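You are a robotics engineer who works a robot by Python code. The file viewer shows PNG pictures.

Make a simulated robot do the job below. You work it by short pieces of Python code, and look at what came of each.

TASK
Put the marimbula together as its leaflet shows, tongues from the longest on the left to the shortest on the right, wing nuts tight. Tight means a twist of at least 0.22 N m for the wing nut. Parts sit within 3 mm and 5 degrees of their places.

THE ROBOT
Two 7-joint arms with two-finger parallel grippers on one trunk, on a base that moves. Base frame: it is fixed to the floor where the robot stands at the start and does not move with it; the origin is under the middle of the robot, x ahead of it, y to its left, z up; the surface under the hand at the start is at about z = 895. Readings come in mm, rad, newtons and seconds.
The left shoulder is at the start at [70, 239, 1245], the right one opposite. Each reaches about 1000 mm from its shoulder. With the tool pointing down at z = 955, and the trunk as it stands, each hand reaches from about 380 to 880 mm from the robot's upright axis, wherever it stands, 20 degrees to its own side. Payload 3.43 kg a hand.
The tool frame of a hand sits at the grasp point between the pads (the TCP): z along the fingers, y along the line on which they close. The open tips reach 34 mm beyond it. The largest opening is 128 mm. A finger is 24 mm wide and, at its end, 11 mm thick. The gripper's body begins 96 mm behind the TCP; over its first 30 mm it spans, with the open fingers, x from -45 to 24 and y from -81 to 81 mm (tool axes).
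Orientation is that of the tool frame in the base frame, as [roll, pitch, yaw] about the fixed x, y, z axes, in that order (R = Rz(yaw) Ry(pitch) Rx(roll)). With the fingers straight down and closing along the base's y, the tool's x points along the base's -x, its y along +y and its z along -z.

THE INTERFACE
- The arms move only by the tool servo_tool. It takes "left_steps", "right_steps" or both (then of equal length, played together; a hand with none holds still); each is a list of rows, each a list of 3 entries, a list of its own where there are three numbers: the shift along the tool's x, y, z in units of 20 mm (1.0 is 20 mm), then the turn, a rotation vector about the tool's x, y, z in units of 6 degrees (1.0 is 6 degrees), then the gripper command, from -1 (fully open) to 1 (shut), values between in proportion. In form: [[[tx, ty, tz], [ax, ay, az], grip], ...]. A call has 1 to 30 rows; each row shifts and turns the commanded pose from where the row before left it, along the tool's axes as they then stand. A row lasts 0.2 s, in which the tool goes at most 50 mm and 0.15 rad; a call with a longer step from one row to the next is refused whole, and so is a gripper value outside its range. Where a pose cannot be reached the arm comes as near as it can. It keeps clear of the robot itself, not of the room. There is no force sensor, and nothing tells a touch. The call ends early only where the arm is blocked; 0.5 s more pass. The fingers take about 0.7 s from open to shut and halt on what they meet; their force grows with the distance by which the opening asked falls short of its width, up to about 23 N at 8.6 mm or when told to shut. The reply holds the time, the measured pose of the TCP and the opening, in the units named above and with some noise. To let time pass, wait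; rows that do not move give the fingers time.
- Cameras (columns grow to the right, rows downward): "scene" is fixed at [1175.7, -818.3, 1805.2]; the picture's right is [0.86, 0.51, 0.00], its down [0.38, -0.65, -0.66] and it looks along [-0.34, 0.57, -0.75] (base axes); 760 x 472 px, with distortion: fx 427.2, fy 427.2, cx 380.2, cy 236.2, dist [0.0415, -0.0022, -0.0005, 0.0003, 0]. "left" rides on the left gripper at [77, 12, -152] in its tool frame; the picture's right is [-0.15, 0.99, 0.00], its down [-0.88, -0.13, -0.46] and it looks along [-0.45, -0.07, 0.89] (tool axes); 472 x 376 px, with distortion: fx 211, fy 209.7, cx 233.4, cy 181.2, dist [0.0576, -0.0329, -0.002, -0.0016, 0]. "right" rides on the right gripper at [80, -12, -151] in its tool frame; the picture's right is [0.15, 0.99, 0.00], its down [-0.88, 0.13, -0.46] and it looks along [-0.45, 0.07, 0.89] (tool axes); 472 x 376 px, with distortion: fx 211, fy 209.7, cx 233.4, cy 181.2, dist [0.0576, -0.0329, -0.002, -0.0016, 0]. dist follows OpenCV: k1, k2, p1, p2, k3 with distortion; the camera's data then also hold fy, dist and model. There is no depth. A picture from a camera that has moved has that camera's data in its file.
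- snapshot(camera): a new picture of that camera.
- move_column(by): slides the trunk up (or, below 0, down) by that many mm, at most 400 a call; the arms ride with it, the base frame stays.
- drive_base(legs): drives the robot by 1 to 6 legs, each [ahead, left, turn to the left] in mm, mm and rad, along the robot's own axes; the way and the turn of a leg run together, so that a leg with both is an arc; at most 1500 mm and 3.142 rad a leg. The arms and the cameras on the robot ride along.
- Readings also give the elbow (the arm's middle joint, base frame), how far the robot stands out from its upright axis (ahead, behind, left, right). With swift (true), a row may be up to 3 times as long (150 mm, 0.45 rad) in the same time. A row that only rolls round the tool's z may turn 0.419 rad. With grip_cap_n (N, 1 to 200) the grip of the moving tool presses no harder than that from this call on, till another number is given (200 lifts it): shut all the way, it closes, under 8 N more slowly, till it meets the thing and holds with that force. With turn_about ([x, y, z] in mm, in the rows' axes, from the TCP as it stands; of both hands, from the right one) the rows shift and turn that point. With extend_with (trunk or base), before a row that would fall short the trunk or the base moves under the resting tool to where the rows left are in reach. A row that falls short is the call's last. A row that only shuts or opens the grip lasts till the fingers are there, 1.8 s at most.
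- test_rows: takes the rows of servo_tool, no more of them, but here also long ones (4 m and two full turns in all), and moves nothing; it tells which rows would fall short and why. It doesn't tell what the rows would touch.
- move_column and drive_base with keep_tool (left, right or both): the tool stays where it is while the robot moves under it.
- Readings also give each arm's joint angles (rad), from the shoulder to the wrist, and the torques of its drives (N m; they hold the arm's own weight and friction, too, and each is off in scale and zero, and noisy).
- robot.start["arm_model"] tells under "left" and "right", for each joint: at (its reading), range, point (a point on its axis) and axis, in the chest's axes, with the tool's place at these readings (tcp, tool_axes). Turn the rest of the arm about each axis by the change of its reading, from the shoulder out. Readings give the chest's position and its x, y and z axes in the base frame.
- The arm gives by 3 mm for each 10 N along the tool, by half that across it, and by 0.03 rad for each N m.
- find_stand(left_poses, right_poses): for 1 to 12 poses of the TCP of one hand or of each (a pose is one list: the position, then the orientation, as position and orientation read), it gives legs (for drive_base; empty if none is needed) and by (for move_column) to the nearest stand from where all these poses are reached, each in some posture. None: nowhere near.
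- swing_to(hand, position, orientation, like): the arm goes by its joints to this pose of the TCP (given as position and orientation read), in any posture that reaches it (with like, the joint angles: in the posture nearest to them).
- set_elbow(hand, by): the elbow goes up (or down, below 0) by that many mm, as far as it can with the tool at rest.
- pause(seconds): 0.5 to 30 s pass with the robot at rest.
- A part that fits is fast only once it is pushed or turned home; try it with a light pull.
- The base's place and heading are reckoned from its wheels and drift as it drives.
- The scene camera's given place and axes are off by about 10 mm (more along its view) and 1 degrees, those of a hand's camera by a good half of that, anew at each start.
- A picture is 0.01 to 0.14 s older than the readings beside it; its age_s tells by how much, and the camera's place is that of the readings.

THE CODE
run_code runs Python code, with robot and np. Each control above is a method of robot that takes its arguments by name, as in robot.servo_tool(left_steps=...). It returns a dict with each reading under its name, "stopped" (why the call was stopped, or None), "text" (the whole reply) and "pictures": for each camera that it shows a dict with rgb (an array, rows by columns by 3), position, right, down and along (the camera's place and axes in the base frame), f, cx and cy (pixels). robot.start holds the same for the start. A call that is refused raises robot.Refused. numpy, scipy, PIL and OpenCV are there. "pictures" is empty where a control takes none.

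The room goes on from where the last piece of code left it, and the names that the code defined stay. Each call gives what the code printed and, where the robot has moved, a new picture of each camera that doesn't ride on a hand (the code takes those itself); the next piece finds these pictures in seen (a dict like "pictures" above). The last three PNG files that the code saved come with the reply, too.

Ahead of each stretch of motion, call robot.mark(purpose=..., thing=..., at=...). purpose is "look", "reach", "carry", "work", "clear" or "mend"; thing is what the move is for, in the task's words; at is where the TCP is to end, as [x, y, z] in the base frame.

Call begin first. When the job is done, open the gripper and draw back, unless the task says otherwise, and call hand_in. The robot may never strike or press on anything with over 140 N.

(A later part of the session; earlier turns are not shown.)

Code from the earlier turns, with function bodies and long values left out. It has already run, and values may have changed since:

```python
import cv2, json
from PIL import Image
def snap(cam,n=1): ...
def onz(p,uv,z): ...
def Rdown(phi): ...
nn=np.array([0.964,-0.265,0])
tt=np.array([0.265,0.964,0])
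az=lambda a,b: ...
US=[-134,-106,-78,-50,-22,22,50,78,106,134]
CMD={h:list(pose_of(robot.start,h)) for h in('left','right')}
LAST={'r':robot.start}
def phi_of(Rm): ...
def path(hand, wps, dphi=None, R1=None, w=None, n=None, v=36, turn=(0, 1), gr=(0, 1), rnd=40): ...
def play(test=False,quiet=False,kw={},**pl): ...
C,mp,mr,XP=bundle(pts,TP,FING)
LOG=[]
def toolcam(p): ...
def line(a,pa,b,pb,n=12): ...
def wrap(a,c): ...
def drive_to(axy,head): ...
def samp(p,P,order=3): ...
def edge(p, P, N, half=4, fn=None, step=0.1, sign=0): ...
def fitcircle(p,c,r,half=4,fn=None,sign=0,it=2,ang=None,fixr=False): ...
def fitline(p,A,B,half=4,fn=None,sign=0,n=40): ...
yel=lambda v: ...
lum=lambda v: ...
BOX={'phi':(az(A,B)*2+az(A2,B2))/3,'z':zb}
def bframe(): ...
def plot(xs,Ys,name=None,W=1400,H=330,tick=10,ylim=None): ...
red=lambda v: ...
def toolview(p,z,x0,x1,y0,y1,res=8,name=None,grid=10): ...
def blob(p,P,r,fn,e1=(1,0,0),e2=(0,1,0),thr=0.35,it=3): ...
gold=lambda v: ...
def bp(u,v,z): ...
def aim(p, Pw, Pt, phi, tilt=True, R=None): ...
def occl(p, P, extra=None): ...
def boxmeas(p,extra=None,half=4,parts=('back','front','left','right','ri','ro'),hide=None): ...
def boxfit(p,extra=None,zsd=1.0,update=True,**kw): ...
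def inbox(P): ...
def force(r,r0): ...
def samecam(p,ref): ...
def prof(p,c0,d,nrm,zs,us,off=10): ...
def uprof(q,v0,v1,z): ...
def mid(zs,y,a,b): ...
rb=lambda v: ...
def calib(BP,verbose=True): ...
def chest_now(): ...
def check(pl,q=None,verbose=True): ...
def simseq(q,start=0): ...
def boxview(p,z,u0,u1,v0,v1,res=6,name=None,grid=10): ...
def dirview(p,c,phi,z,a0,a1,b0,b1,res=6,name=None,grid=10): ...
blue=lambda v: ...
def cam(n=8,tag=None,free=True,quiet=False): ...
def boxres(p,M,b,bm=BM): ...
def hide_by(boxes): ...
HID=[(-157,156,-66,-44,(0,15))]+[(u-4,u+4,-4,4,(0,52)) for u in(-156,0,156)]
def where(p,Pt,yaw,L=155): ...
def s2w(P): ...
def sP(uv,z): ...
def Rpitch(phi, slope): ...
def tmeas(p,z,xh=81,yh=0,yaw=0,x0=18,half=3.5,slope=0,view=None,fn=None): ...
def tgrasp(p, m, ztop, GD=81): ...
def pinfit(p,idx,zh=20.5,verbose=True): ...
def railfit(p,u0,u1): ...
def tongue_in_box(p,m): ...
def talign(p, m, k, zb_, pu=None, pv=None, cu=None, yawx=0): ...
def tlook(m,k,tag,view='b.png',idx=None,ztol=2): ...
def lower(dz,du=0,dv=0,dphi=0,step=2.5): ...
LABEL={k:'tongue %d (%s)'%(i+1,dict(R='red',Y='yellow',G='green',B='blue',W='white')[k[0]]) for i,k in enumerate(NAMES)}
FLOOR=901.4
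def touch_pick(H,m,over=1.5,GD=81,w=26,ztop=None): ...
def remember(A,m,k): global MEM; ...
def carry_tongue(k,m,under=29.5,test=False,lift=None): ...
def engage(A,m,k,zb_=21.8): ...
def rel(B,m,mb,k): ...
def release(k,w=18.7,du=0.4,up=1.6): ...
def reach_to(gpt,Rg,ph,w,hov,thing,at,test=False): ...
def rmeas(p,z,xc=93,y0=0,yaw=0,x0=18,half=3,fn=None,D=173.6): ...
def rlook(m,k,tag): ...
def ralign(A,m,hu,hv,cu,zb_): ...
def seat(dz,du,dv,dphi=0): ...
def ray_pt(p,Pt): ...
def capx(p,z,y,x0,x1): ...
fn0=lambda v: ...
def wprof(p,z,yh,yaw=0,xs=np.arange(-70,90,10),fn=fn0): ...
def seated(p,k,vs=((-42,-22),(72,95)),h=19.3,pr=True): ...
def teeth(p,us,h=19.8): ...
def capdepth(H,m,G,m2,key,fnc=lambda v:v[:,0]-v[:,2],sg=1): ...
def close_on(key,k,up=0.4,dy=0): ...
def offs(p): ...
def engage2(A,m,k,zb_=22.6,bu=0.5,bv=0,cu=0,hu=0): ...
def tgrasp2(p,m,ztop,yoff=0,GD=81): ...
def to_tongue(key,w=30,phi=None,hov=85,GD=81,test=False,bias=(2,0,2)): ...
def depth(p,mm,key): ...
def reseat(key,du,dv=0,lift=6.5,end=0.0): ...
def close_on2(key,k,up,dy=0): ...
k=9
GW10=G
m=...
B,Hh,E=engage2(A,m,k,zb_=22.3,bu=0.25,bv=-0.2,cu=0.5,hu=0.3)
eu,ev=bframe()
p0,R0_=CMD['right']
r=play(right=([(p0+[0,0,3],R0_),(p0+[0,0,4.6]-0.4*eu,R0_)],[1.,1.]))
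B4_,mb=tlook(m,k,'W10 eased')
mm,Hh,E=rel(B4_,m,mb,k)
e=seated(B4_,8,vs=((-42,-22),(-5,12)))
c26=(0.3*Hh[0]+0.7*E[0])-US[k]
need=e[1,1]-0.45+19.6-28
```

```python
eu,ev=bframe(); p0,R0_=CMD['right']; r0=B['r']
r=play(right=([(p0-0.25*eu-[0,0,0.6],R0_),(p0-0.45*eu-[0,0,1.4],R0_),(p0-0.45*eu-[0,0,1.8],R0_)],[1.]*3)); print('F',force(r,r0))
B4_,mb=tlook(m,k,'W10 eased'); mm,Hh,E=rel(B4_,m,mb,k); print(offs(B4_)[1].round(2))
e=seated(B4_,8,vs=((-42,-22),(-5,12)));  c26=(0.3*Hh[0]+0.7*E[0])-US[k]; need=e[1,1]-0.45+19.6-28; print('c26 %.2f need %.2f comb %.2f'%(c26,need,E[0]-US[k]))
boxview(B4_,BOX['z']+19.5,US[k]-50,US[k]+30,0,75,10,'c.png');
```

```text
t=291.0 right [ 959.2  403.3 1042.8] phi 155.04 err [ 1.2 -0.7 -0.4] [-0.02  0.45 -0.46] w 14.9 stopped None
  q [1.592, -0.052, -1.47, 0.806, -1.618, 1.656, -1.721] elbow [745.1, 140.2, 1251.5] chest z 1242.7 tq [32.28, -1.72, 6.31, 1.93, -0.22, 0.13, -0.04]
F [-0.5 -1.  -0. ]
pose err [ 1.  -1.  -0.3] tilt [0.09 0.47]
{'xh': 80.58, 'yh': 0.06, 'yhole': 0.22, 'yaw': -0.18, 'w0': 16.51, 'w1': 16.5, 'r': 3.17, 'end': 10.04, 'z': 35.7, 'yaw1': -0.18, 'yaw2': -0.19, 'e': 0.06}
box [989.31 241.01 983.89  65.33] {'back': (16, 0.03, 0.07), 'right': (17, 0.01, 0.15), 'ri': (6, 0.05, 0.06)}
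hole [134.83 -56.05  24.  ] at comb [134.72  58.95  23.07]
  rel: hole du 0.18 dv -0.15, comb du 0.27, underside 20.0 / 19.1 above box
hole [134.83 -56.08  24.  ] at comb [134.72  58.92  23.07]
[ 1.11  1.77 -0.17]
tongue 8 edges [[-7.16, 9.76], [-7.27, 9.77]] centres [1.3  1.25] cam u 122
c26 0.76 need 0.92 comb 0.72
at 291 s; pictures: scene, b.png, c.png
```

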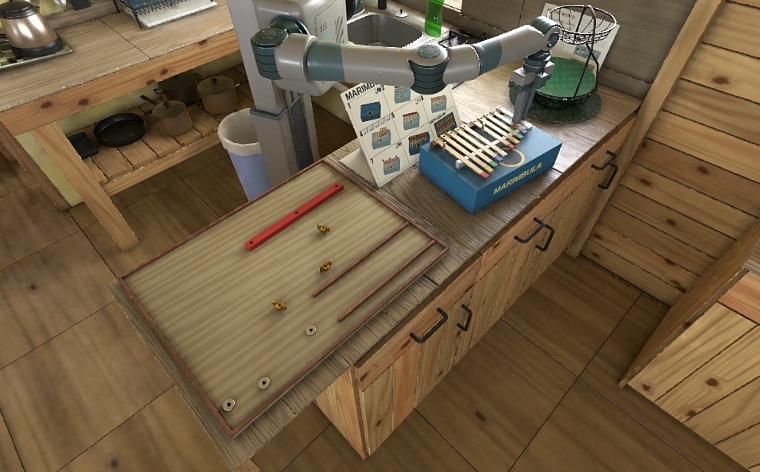

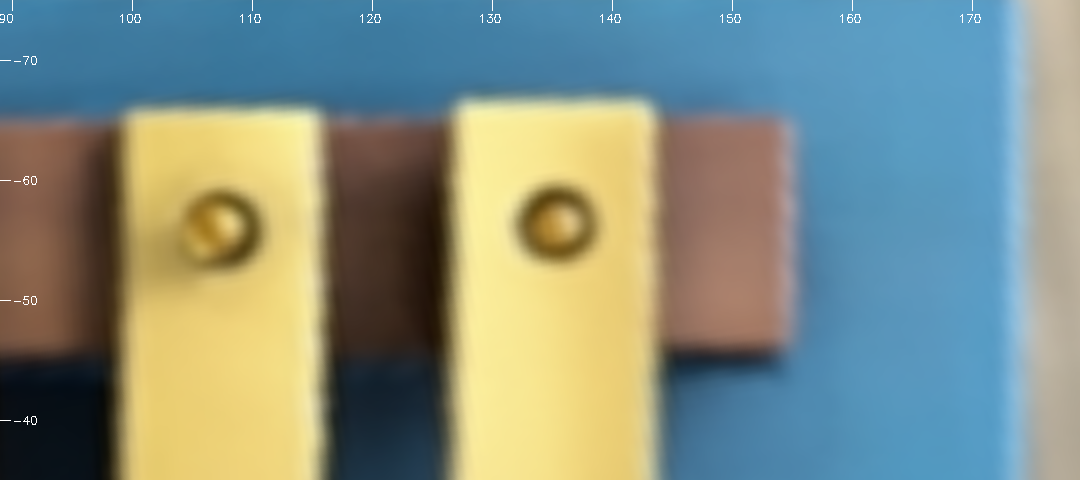

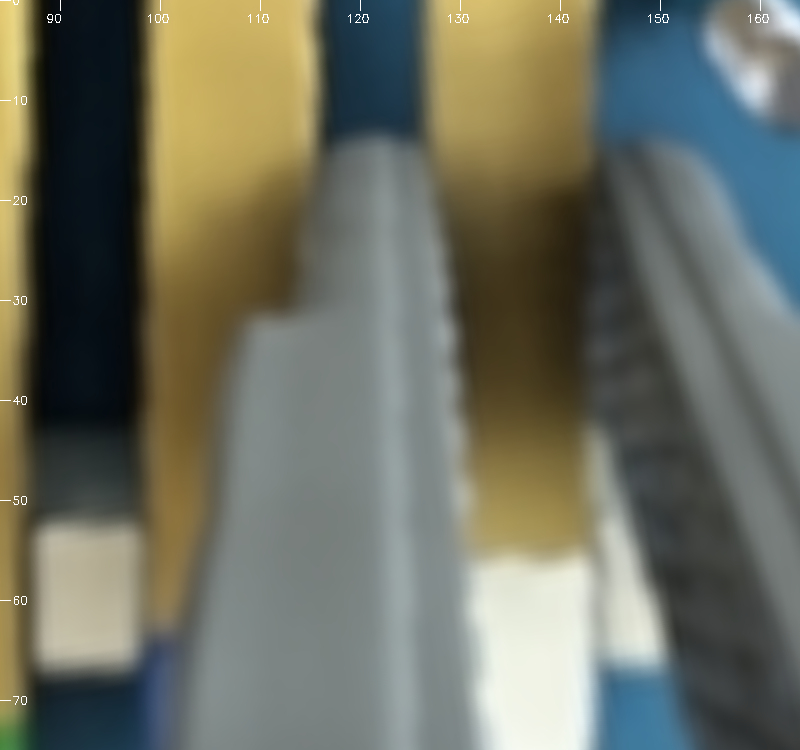

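```python
robot.mark(purpose='carry',thing=LABEL['W10'],at=[float(x) for x in CMD['right'][0]-[0,0,4]])
lower(3.9,du=0.3,dv=0.1,step=1.4)
B2,m3=tlook(m,k,'W10 seated'); print(offs(B2)[1].round(2))
boxview(B2,BOX['z']+19.5,US[k]-50,US[k]+30,0,75,10,'c.png');
```

```text
t=292.1 right [ 960.5  404.6 1038.5] phi 155.21 err [ 2.3  0.4 -0.8] [ 0.06  0.35 -0.28] w 14.9 stopped None
  q [1.587, -0.054, -1.473, 0.806, -1.621, 1.651, -1.721] elbow [745.2, 139.4, 1253.4] chest z 1242.8 tq [30.76, -1.18, 6.1, 1.04, -0.21, 0.22, -0.09]
F [-0.9  0.5  2.3]
pose err [ 2.  -0.3 -0.6] tilt [0.04 0.38]
{'xh': 80.4, 'yh': 0.1, 'yhole': 0.17, 'yaw': -0.12, 'w0': 16.59, 'w1': 16.45, 'r': 3.16, 'end': 10.21, 'z': 35.7, 'yaw1': -0.06, 'yaw2': -0.17, 'e': 0.06}
box [990.65 241.37 983.47  65.44] {'back': (15, 0.01, 0.03), 'right': (17, -0.01, 0.09), 'ri': (6, 0.06, 0.13)}
hole [135.45 -55.93  20.06] at comb [135.25  59.07  19.33]
  rel: hole du 0.80 dv -0.03, comb du 0.80, underside 16.1 / 15.3 above box
[ 1.41  1.62 -0.07]
at 292 s; pictures: scene, b.png, c.png
```

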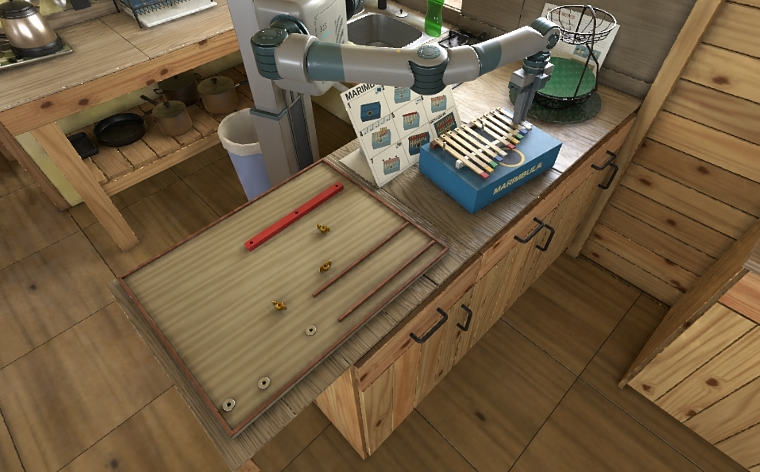

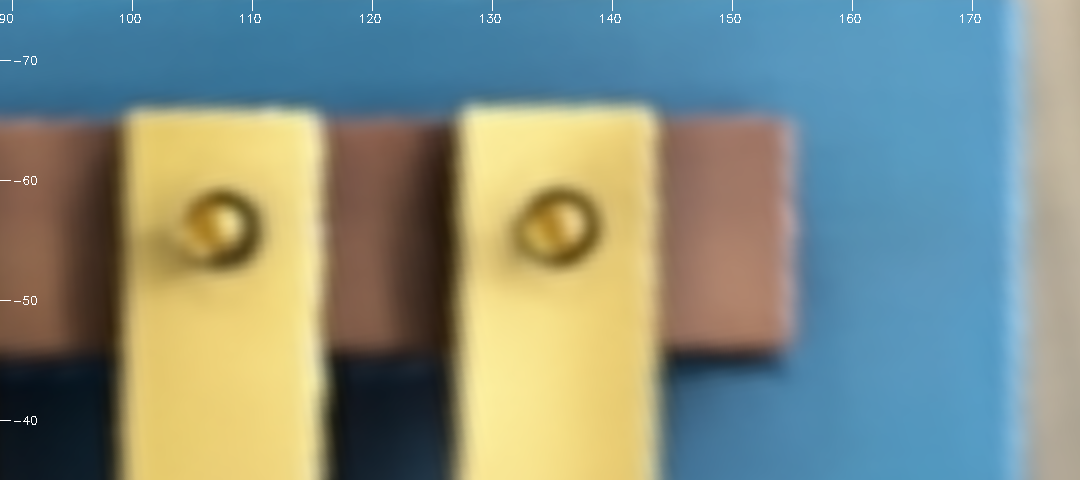

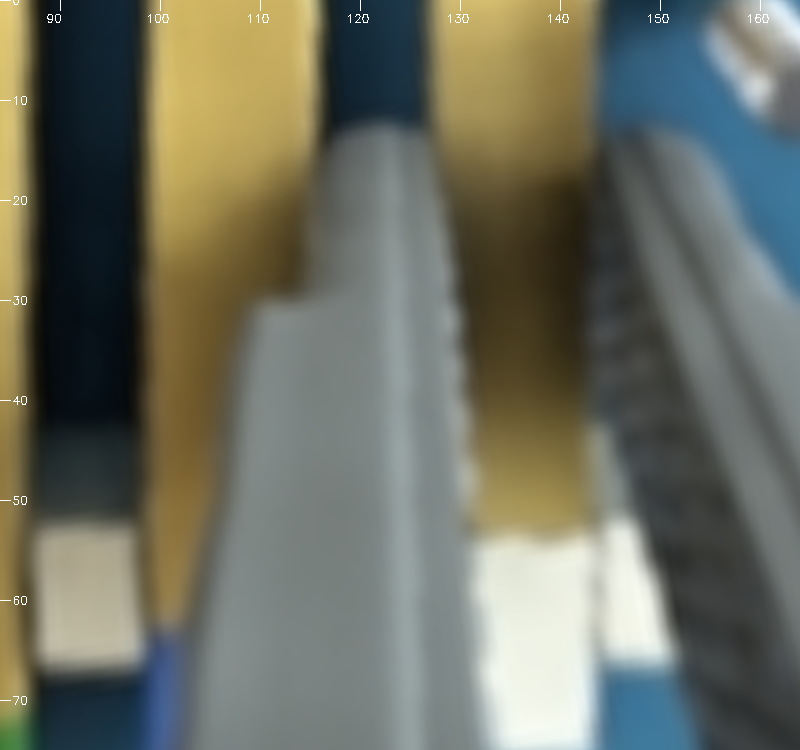

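```python
B3=release(k,w=18.1,du=-0.3,up=0.0)
for j in range(6,10): e=seated(B3,j,vs=((-42,-22),(-5,12)))
S=samecam(snap('scene',10),C['S'])
Image.fromarray(np.clip(S['rgb'][90:190,425:555],0,255).astype('uint8')).resize((1300,1000),Image.BICUBIC).save('a.png')
zb=FLOOR+16
p=GW10; Pe,Re=p['tool']
Image.fromarray(toolview(p,Pe[2]-zb,20,105,-80,-20,12)).save('b.png')
```

```text
t=294.0 right [ 959.6  404.1 1052.8] phi 155.21 err [ 1.5  0.1 -0.5] [-0.04  0.4  -0.28] w 18.1 stopped None
  q [1.604, -0.056, -1.468, 0.799, -1.613, 1.667, -1.723] elbow [742.8, 139.2, 1262.9] chest z 1242.7 tq [33.07, -1.09, 6.71, 1.9, 0.01, 0.26, 0.0]
pose err [ 1.8 -0.5 -0.2] tilt [-0.02  0.4 ]
box [990.42 241.5  983.61  65.51] {'back': (18, -0.01, 0.07), 'right': (17, 0.01, 0.06), 'ri': (5, -0.03, 0.46)}
tongue 6 edges [[-8.55, 9.49], [-8.81, 9.47]] centres [0.47 0.33] cam u 122
tongue 7 edges [[-8.58, 8.86], [-8.51, 9.04]] centres [0.14 0.26] cam u 122
tongue 8 edges [[-8.63, 8.43], [-8.61, 8.53]] centres [-0.1  -0.04] cam u 122
tongue 9 edges [[-6.94, 9.84], [-7.02, 9.74]] centres [1.45 1.36] cam u 122
at 294 s; pictures: scene, c.png, a.png, b.png
```

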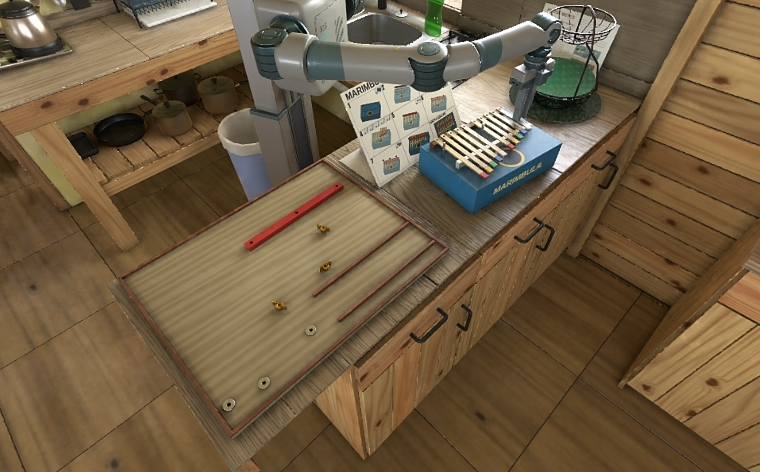

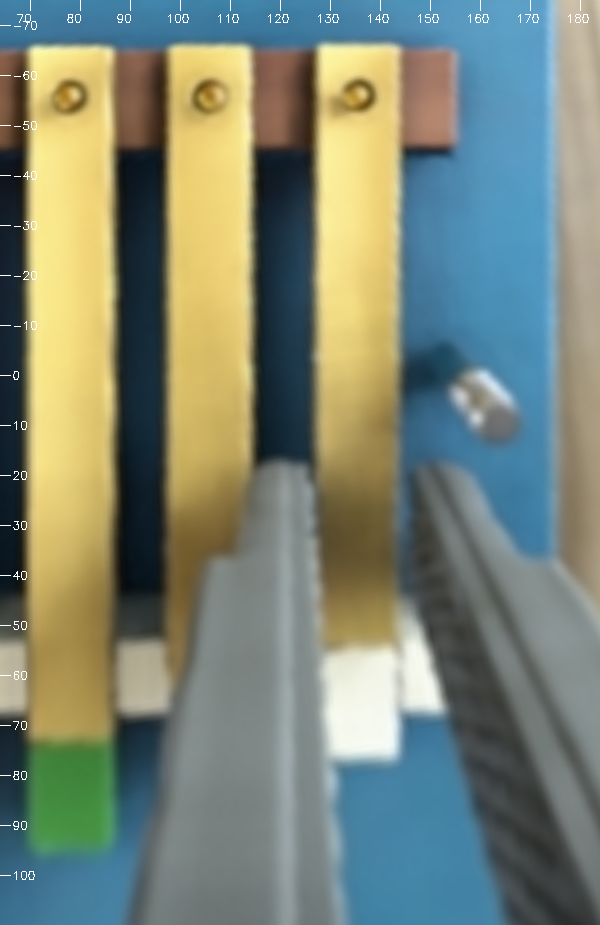

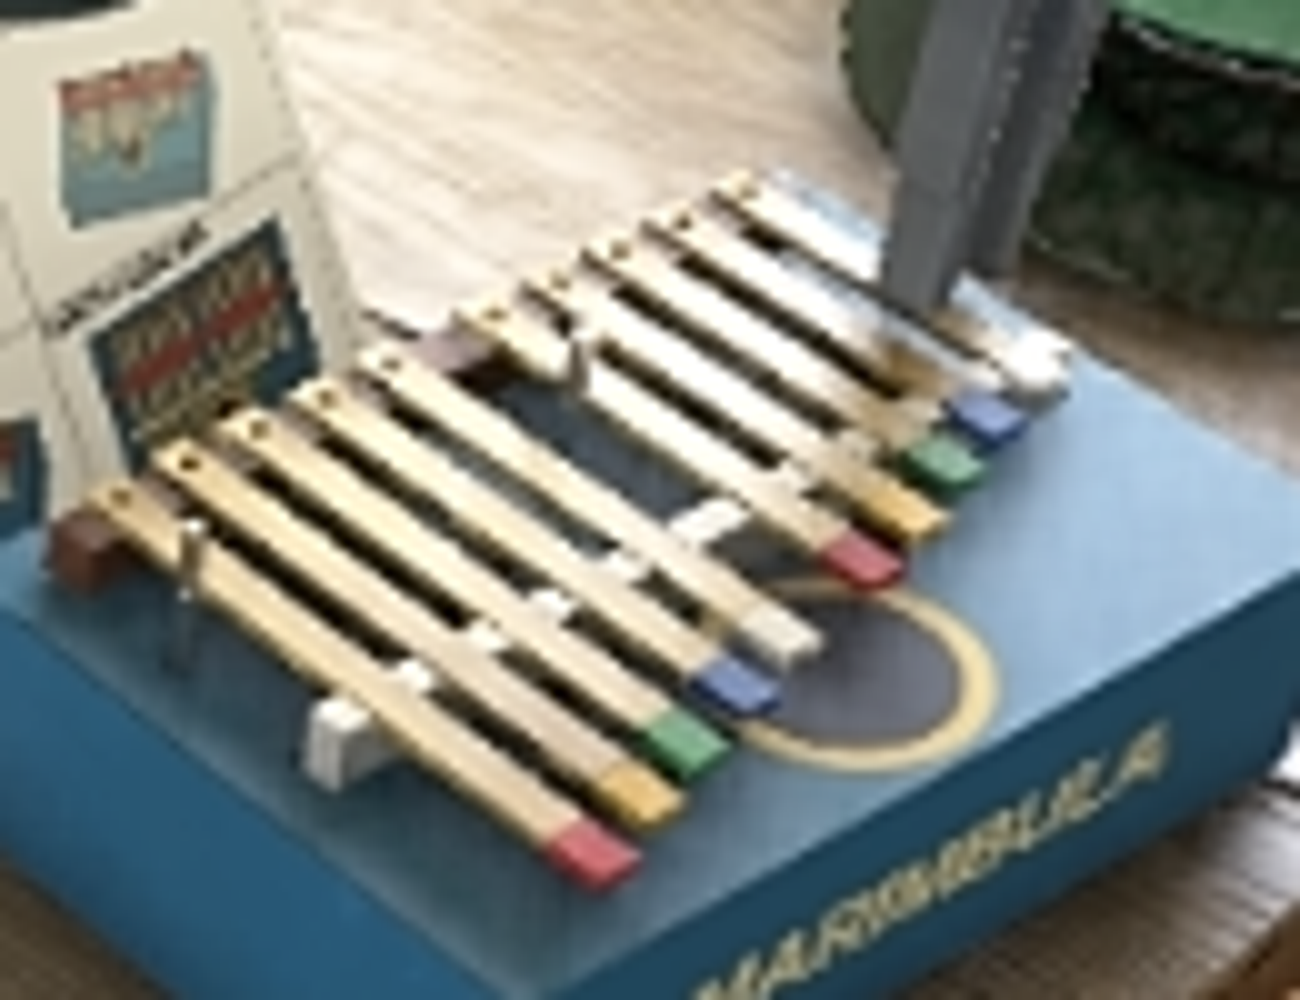

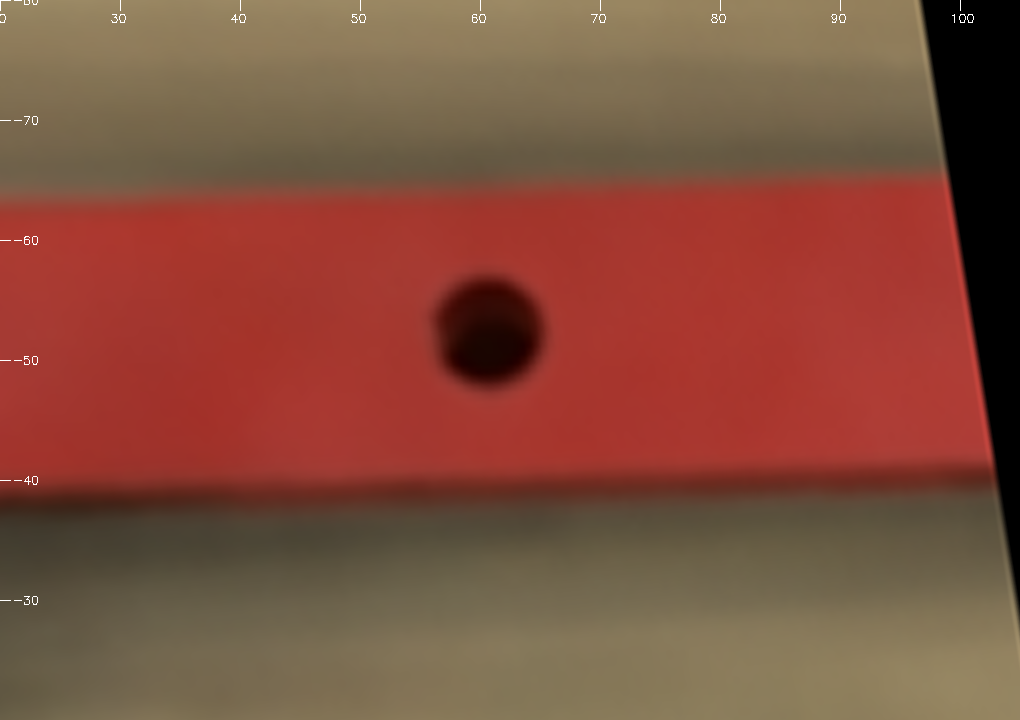

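```python
red=lambda v:v[...,0]-0.5*(v[...,1]+v[...,2])
p=GW10; Pe,Re=p['tool']; T=toolcam(p); zt=Pe[2]-(FLOOR+16)
hc,hr=blob(T,[60.7,-52.3,zt],8,lambda v:-v[...,0],thr=0.5); print(hc,hr)
a=fitline(T,[15,-63.2,zt],[95,-65.5,zt],2.5,red,1); b=fitline(T,[15,-39,zt],[95,-41.3,zt],2,lambda v:v[...,0],-1); print(a,b,az(a[0],a[1]),az(b[0],b[1]))
BARC=Pe+Re@hc; BARPH=phi_of(Re)-az(a[0],a[1]); print(BARC,BARPH)
for i in (56,66,74,77,len(LOG)-1,29,37):
    p=LOG[i]
    if 'box' not in p: continue
    keep=dict(BOX); BOX.update(ring=p['box'][:3].copy(),z=p['box'][2],phi=p['box'][3])
    u0=0 if 50<i<80 else (156 if i>80 else -156)
    globals()['im%d'%i]=boxview(p,BOX['z']+51,u0-12,u0+12,-12,12,12,None); print(i,p['tag'],inbox(p['position']).round(0)); BOX.update(keep)
ims=[globals()['im%d'%i] for i in (56,66,74,77,len(LOG)-1,29,37) if 'im%d'%i in globals()]
ims=[np.asarray(x) for x in ims]
while len(ims)<8: ims.append(ims[0]*0)
Image.fromarray(np.vstack([np.hstack(ims[:4]),np.hstack(ims[4:])])).save('a.png')
```

```text
[ 60.72  -52.26   24.211] 4.302718059704768
(array([ 15.002, -63.135,  24.211]), array([ 95.004, -65.348,  24.211]), np.float64(0.0522232585835777), np.int64(40)) (array([ 15.003, -38.901,  24.211]), array([ 95.007, -41.049,  24.211]), np.float64(0.035945566919360086), np.int64(40)) -1.5842212289629627 -1.5374387055150238
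[ 520.809 -206.229  917.8  ] 75.20755403270556
56 B4 over [-64. -41. 218.]
66 W5 over [-33. -41. 215.]
74 R6 over [ 10. -39. 215.]
77 released [  9. -42. 216.]
114 released [122. -42. 218.]
29 R1 over [-150.  -42.  209.]
37 Y2 over [-121.  -41.  217.]
at 294 s; pictures: a.png
```

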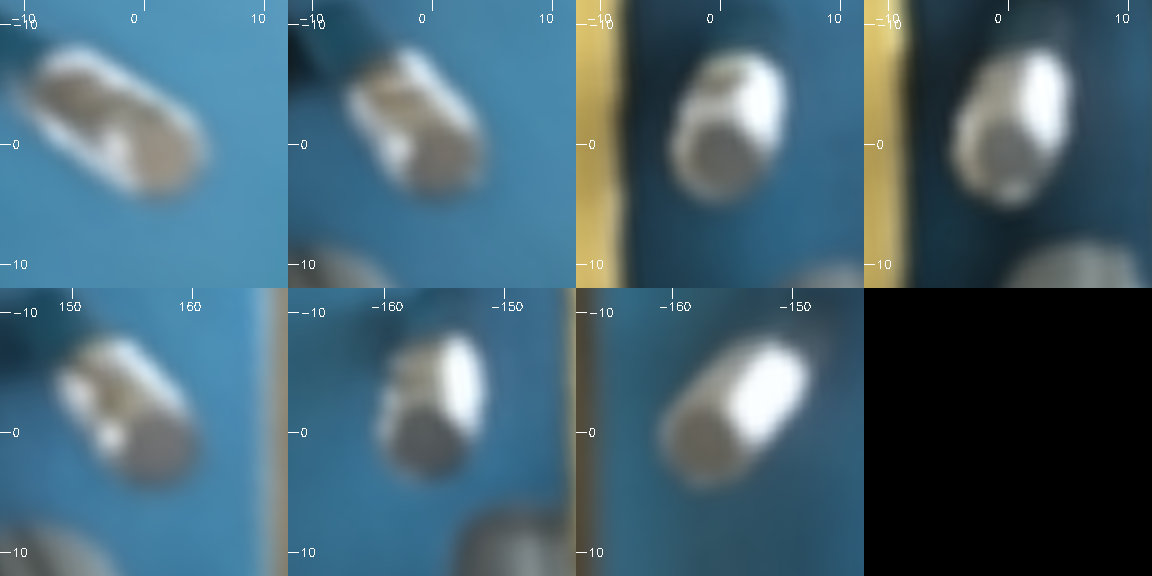

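```python
S_=samecam(snap('scene',4),C['S'])
for nm,uv,z in(('leaflet foot left',(377,187),897),('leaflet top left',(340,96),1155)):
    P=s2w(onz(S_,np.array(uv,float),z)); print(nm,P.round(0),'n,t',round(P[:2]@nn[:2]),round(P[:2]@tt[:2]))
dirb=np.array([np.cos(np.radians(BARPH)),np.sin(np.radians(BARPH)),0])
for XO in (45,55):
    gpt=BARC-XO*dirb
    reach_to(gpt,Rdown(BARPH),BARPH,42,80,'red bar',gpt+[0,0,27],test=True)
```

```text
leaflet foot left [659.  19. 896.] n,t 630 193
leaflet top left [ 527.   52. 1154.] n,t 495 190
rows 26 end q [ 1.46  2.09 -1.53  2.44 -1.57  1.49 -0.83] margin J4 0.03 max step 0.19 elbow z 1241.0 1279.0
not moved
rows 26 end q [ 1.46  2.11 -1.53  2.42 -1.57  1.49 -0.87] margin J4 0.04 max step 0.19 elbow z 1242.0 1279.0
not moved
at 294 s; pictures: none, as the robot has not moved
```

```python
def nt(n,t,z): return np.r_[n*np.array(nn[:2])+t*np.array(tt[:2]),z]
XO=55; gpt=BARC-XO*dirb; p0,R0_=CMD['right']
pl=path('right',[np.r_[p0[:2],1102],bp(-200,25,1096),nt(640,-90,1030),gpt+[4,-2,72]],dphi=BARPH+0.3-phi_of(R0_),w=42,turn=(0.09,0.95),gr=(0.15,0.8),rnd=60)
tr,mg=check(pl)
if mg>0.07:
    robot.mark(purpose='reach',thing='red bar',at=[float(x) for x in gpt+[0,0,27]])
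    r=play(right=pl); H=cam(12,tag='bar hover')
    def bmeas(p,z,xh=55,yh=0,yaw=0,x0=18,half=3.5,view=None,hole=True):
        T=toolcam(p)
        for it in range(2):
            yl=lambda x:yh+np.tan(np.radians(yaw))*(x-xh); x1=100
            a1=fitline(T,[x0,yl(x0)-12,z],[x1,yl(x1)-12,z],half if it==0 else 2,red,1,n=60); a2=fitline(T,[x0,yl(x0)+12,z],[x1,yl(x1)+12,z],half if it==0 else 2,red,-1,n=60)
            A_=(a1[0]+a2[0])/2;B_=(a1[1]+a2[1])/2; yaw=az(A_,B_); yh=A_[1]+np.tan(np.radians(yaw))*(xh-A_[0])
            if hole:
                hc,hr,he,hn=fitcircle(T,[xh,yh,z],4.6,3 if it==0 else 1.5,red,1); yh+=np.tan(np.radians(yaw))*(hc[0]-xh); xh=hc[0]
            else: hc=[xh,yh]; hr=0
        out=dict(xh=xh,yh=yh,yhole=hc[1],yaw=yaw,w0=a2[0][1]-a1[0][1],w1=a2[1][1]-a1[1][1],r=hr,z=z,yaw1=az(a1[0],a1[1]),yaw2=az(a2[0],a2[1]),e=max(a1[2],a2[2]))
        print({k:round(float(v),2) for k,v in out.items()})
        if view:
            im=toolview(p,z,-30,112,-24,24,9); cv2.circle(im,(int((xh+30)*9),int((hc[1]+24)*9)),int(hr*9),(0,255,255),1); Image.fromarray(im).save(view)
        return out
    Pe,Re=H['tool']; ht=Re.T@(BARC-Pe); print(ht)
    m=bmeas(H,ht[2],ht[0],ht[1],x0=5,half=4.5,view='a.png')
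    Image.fromarray(np.clip(H['rgb'],0,255).astype('uint8')).resize((944,752),Image.LANCZOS).save('b.png')
```

```text
rows 27 end q [ 1.47  2.11 -1.57  2.41 -1.6   1.48 -0.88] margin J4 0.10 max step 0.18 elbow z 1244.0 1281.0
t=300.8 right [ 507.7 -258.   990.3] phi 75.17 err [-3.1  3.4  0.5] [ 0.16  0.17 -0.34] w 41.8 stopped None
  q [1.45, 2.103, -1.574, 2.433, -1.607, 1.457, -0.85] elbow [194.3, -376.8, 1267.4] chest z 1245.4 tq [-4.7, 0.64, 7.28, 0.72, -0.07, 0.27, 0.04]
pose err [-4.   2.9  0.6] tilt [0.13 0.22]
[54.012  0.557 72.617]
{'xh': 54.18, 'yh': -0.94, 'yhole': -0.98, 'yaw': -0.03, 'w0': 24.21, 'w1': 24.17, 'r': 4.11, 'z': 72.62, 'yaw1': -0.02, 'yaw2': -0.04, 'e': 0.03}
at 301 s; pictures: scene, a.png, b.png
```

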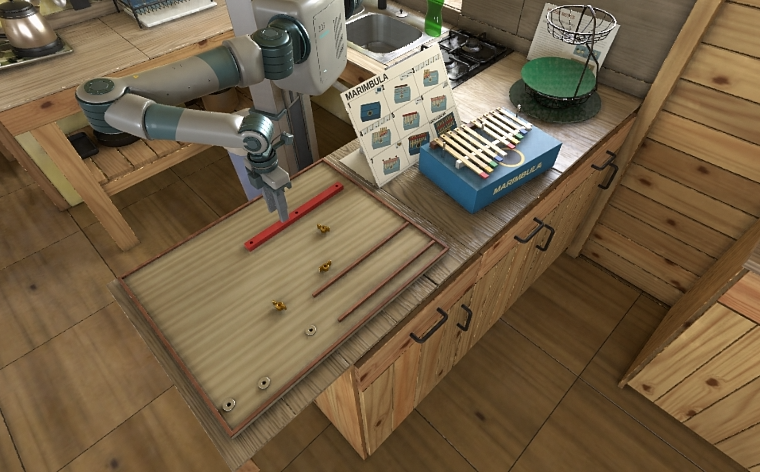

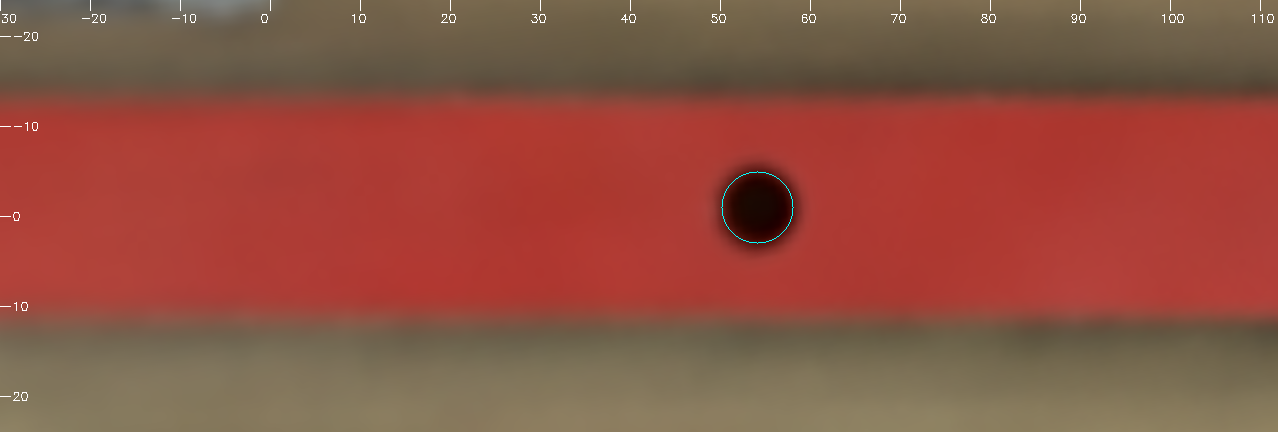

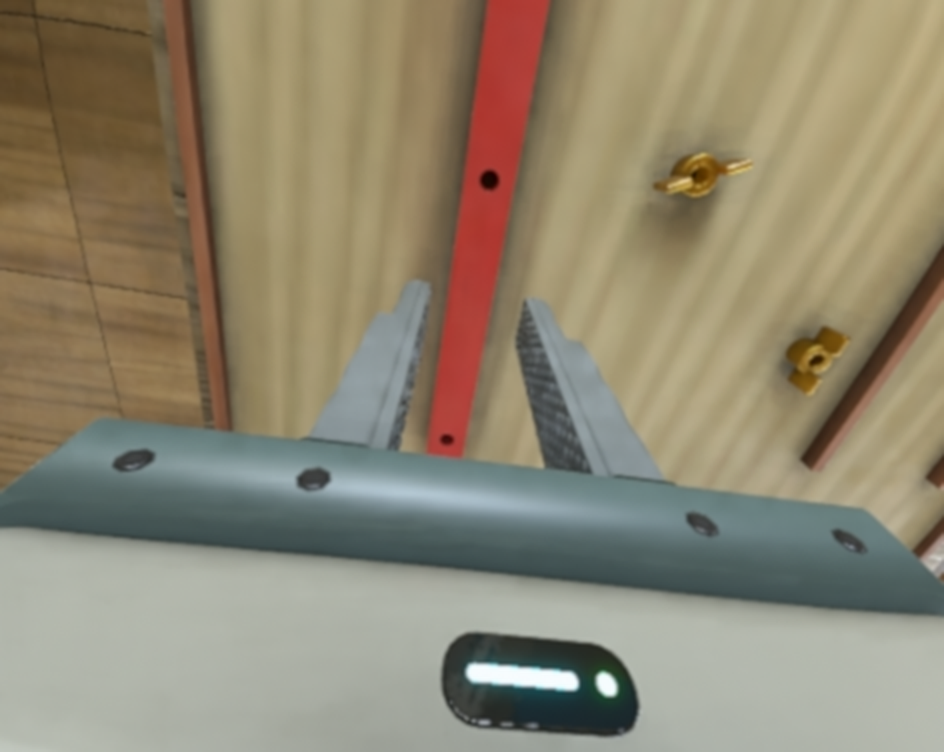

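```python
T=toolcam(H); h2,r2=blob(T,[m['xh']-156,-0.9,m['z']],9,lambda v:-v[...,0],thr=0.5); print('far hole',h2,r2,m['xh']-h2[0])
pos,Rm=tgrasp2(H,m,27.0,0.3,GD=52); r0=LAST['r']
pl=path('right',[pos+[0,0,20],pos],R1=Rm,v=16,w=34,turn=(0,0.6),gr=(0.2,1),rnd=10); tr,mg=check(pl)
if mg>0.05:
    r=play(right=pl); print(force(r,r0))
    G=cam(10,tag='bar pre'); zt=G['tool'][0][2]-(FLOOR+16); m2=bmeas(G,zt,52,0.3)
    if abs(m2['yh']-0.3)<2.5 and 25.5<zt<29:
        robot.mark(purpose='carry',thing='red bar',at=[float(x) for x in bp(-52,0,BOX['z']+35.3+27)])
        p0,R0_=CMD['right']; p1=p0+R0_[:,1]*(m2['yh']-0.3)*0.6
        r=play(right=([(p1,R0_)]*2,[1.,1.])); Gb=cam(12,tag='bar gripped'); mb=bmeas(Gb,zt,52,0.3,view='a.png')
```

```text
far hole [-102.331   -0.804   72.617] 4.154682212077536 156.50723750995303
rows 4 end q [ 1.44  2.07 -1.73  2.42 -1.74  1.34 -0.83] margin J4 0.09 max step 0.05 elbow z 1262.0 1265.0
t=302.5 right [ 505.3 -256.3  942.7] phi 75.17 err [-4.6  2.5 -1.6] [ 0.06  0.39 -0.37] w 34.0 stopped None
  q [1.435, 2.079, -1.733, 2.426, -1.744, 1.339, -0.819] elbow [202.5, -382.9, 1266.1] chest z 1243.9 tq [-4.51, 0.69, 7.39, 2.39, -0.12, 0.28, 0.04]
[ 1.1 -2.7 -3.3]
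pose err [-4.2  1.7 -1.3] tilt [-0.07  0.14]
{'xh': 53.07, 'yh': 0.63, 'yhole': 0.57, 'yaw': -0.12, 'w0': 24.32, 'w1': 24.31, 'r': 4.25, 'z': 25.55, 'yaw1': -0.12, 'yaw2': -0.12, 'e': 0.03}
t=303.2 right [ 504.8 -256.   942.8] phi 75.17 err [-5.3  2.9 -1.5] [ 0.06  0.39 -0.37] w 23.2 stopped None
  q [1.433, 2.079, -1.733, 2.428, -1.744, 1.34, -0.817] elbow [202.5, -382.9, 1266.1] chest z 1243.9 tq [-4.47, 2.27, 7.11, 2.77, -0.07, 0.26, 0.03]
pose err [-4.9  2.1 -1.2] tilt [-0.07  0.17]
{'xh': 53.18, 'yh': 0.11, 'yhole': 0.08, 'yaw': 0.0, 'w0': 24.3, 'w1': 24.33, 'r': 4.22, 'z': 25.55, 'yaw1': -0.01, 'yaw2': 0.02, 'e': 0.03}
at 303 s; pictures: scene, a.png
```

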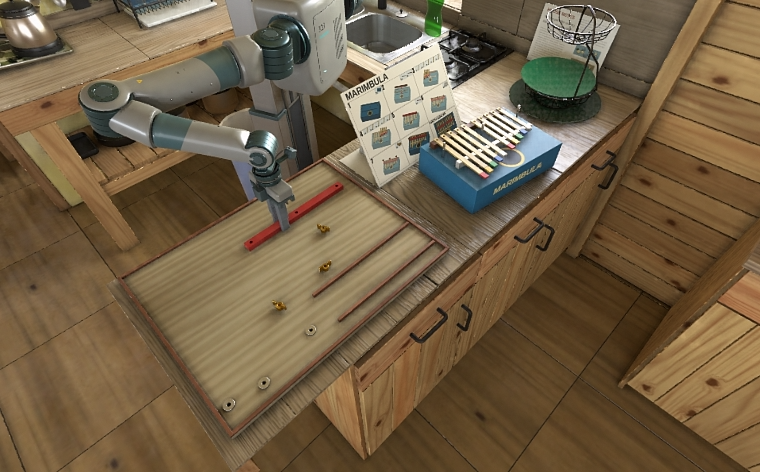

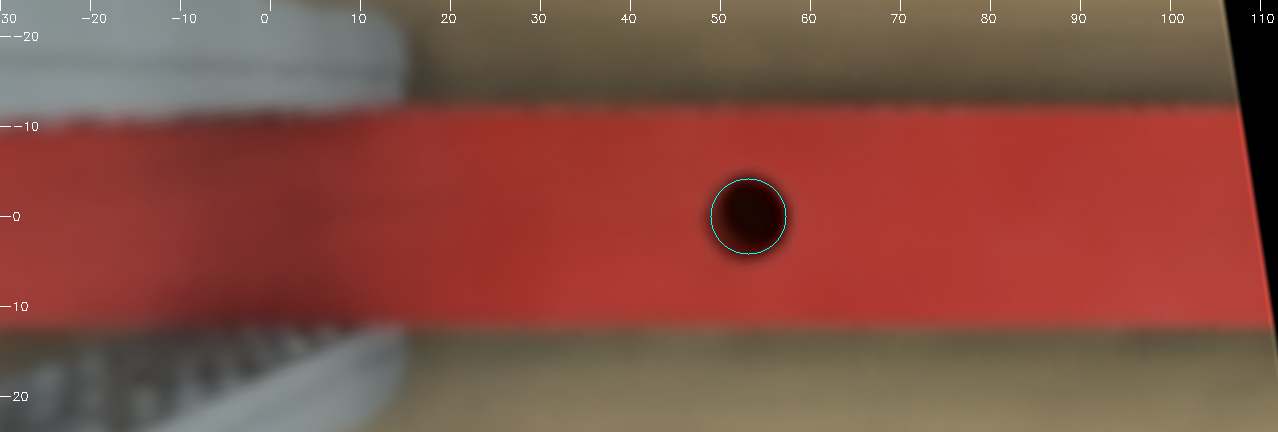

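```python
p0,R0_=CMD['right']; r0=LAST['r']
pl=path('right',[np.r_[p0[:2]+[4,-3],1010],nt(640,-95,1060)],dphi=-2,turn=(0.3,1),rnd=40,v=30); tr,mg=check(pl)
if mg>0.05:
    r=play(right=pl); L=cam(12,tag='bar lifted'); ml=bmeas(L,mb['z'],mb['xh'],mb['yh'],view='a.png')
    S=samecam(snap('scene',6),C['S']); Image.fromarray(np.clip(S['rgb'][110:260,230:430],0,255).astype('uint8')).resize((1200,900),Image.BICUBIC).save('b.png')
```

```text
rows 8 end q [ 1.48  1.88 -1.33  2.26 -1.46  1.67 -0.77] margin J4 0.09 max step 0.09 elbow z 1259.0 1264.0
t=305.3 right [ 588.9 -259.5 1059.3] phi 73.28 err [-2.9  1.7 -0.7] [ 0.2   0.23 -0.26] w 23.2 stopped None
  q [1.497, 1.892, -1.36, 2.276, -1.461, 1.662, -0.757] elbow [283.4, -399.4, 1262.9] chest z 1245.4 tq [1.19, 0.02, 8.84, 0.42, -0.12, 0.23, -0.03]
pose err [-2.8  0.7 -0.8] tilt [0.08 0.03]
{'xh': 53.31, 'yh': 0.19, 'yhole': 0.08, 'yaw': -0.05, 'w0': 23.9, 'w1': 24.02, 'r': 4.54, 'z': 25.55, 'yaw1': -0.09, 'yaw2': -0.01, 'e': 0.03}
at 305 s; pictures: scene, a.png, b.png
```

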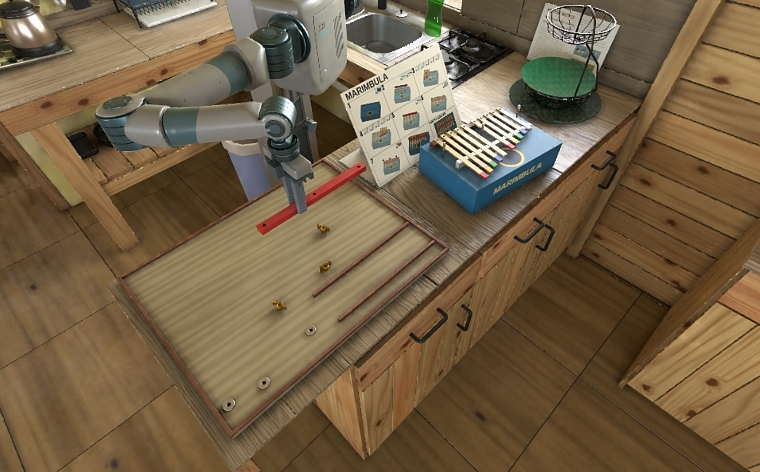

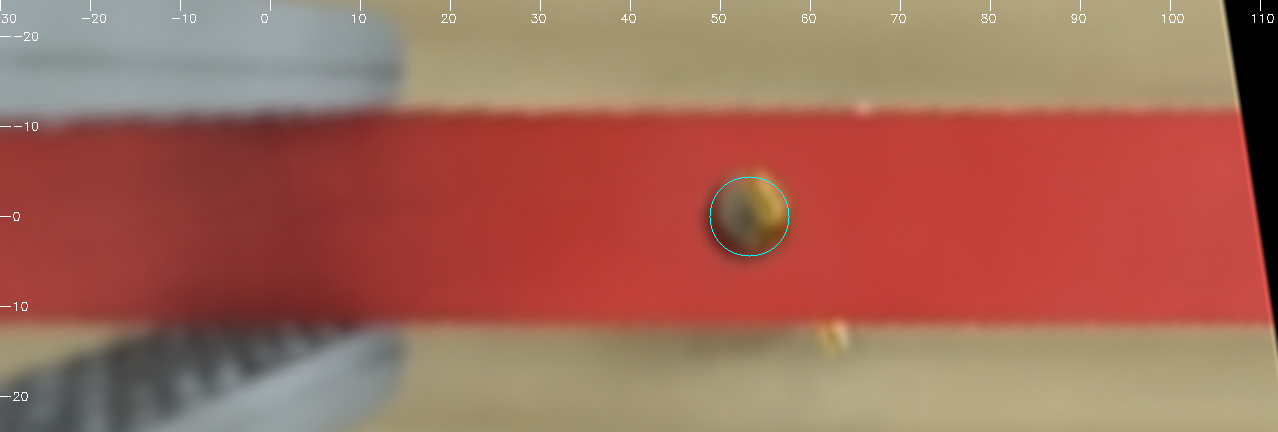

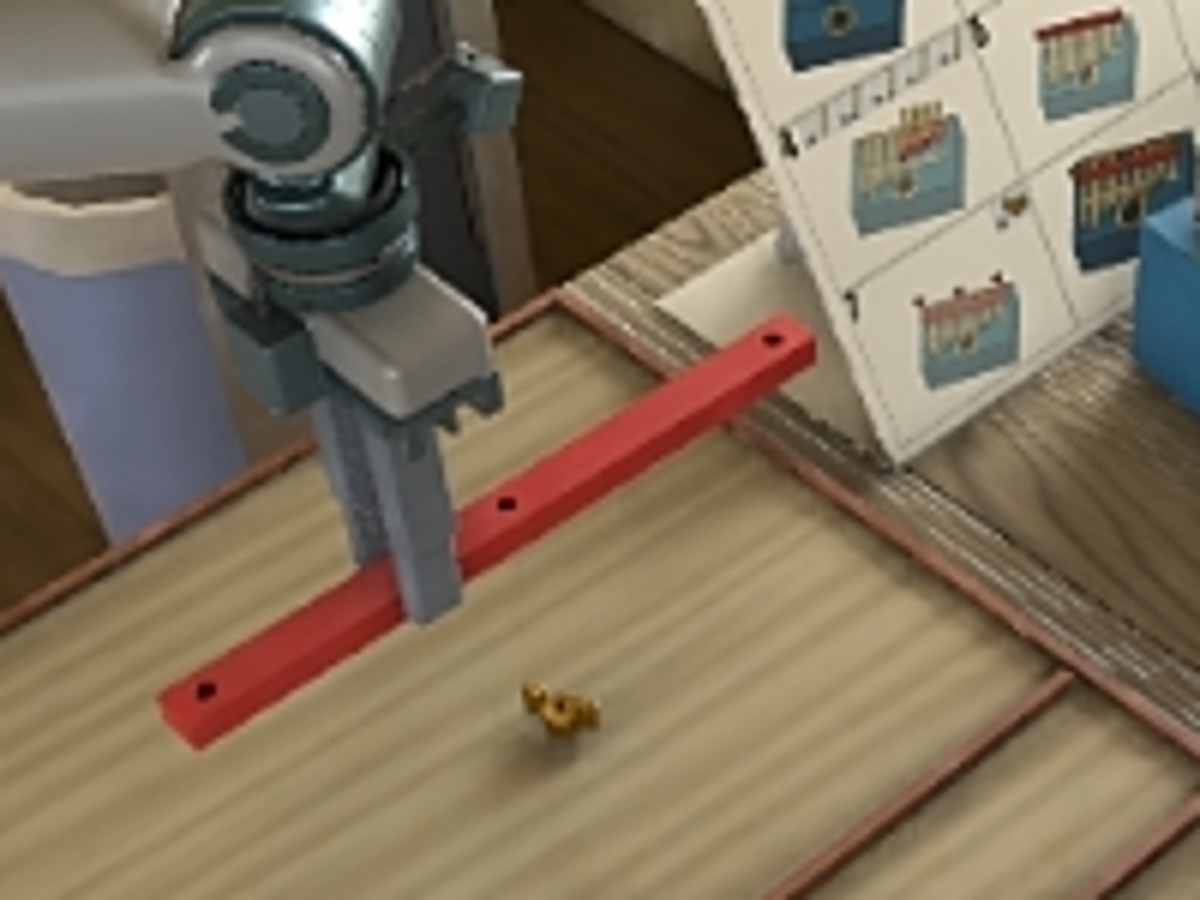

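```python
BOX.update(ring=np.array([988.4,241.4,983.8]),z=983.8,phi=65.43)
HID=HID[:5]+[(US[j]-9,US[j]+9,-66,160-9*j,(14,20)) for j in range(10)]
HID[1]=(-160,-152,-4,4,(0,56)); HID[2]=(-4,4,-4,4,(0,56)); HID[3]=(152,160,-4,4,(0,56))
p0,R0_=CMD['right']; Rs=Rdown(65.43+0.3)
pos=bp(0,0,BOX['z']+63+16)-Rs@[53.25,0.15,25.55]+[0.3,0,1.5]
pl=path('right',[nt(765,40,1108),np.r_[pos[:2],1108],pos],R1=Rs,turn=(0,0.7),rnd=60,v=32); tr,mg=check(pl)
if mg>0.08:
    r=play(right=pl)
    def blook(tag,view=True):
        A=cam(16,tag=tag); mm=bmeas(A,mb['z'],mb['xh'],mb['yh'],hole=False,half=2.5)
        tv=[[[x,y,z] for x in(-70,115) for y in(-13,13) for z in(mb['z'],mb['z']+16)]]
        boxfit(A,tv,zsd=2,hide=hide_by(HID))
        Pe,Re=A['tool']; out=np.array([inbox(Pe+Re@[mm['xh']+d,mm['yh']+d*np.tan(np.radians(mm['yaw'])),mb['z']+16]) for d in(-156,0,156)])-[[-156,0,0],[0,0,0],[156,0,0]]
        print('holes (du,dv,underside):',out.round(2).tolist())
        if view: Image.fromarray(toolview(A,mb['z'],mb['xh']-15,mb['xh']+15,-15,15,24)).save('c.png')
        return A,out
    A,o=blook('bar over')
    Image.fromarray(np.clip(A['rgb'],0,255).astype('uint8')).resize((944,752),Image.LANCZOS).save('a.png')
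    S=samecam(snap('scene',10),C['S']); Image.fromarray(np.clip(S['rgb'][80:180,425:555],0,255).astype('uint8')).resize((1300,1000),Image.BICUBIC).save('b.png')
```

```text
rows 22 end q [ 1.58  0.44 -1.37  1.64 -1.54  1.77  0.19] margin J6 0.18 max step 0.08 elbow z 1253.0 1266.0
t=310.1 right [ 859.4  242.8 1090.3] phi 65.03 err [ 1.9 -0.   0.5] [ 0.08  0.32 -0.7 ] w 23.2 stopped None
  q [1.616, 0.447, -1.421, 1.646, -1.515, 1.735, 0.199] elbow [747.2, -73.0, 1270.1] chest z 1247.4 tq [28.68, -1.4, 9.64, 0.8, -0.26, 0.05, 0.05]
pose err [ 1.6 -1.2 -0.3] tilt [0.03 0.27]
{'xh': 53.18, 'yh': 0.15, 'yhole': 0.15, 'yaw': -0.02, 'w0': 24.29, 'w1': 24.26, 'r': 0.0, 'z': 25.55, 'yaw1': -0.0, 'yaw2': -0.03, 'e': 0.22}
box [989.11 240.66 983.8   65.38] {'back': (31, 0.05, 0.17), 'front': (38, 0.03, 0.11), 'left': (5, -0.03, 0.03), 'ri': (33, 0.03, 0.17), 'ro': (29, 0.04, 0.08)}
holes (du,dv,underside): [[-0.2, 0.95, 64.33], [-0.2, 1.68, 64.08], [-0.2, 2.42, 63.83]]
at 310 s; pictures: scene, c.png, a.png, b.png
```

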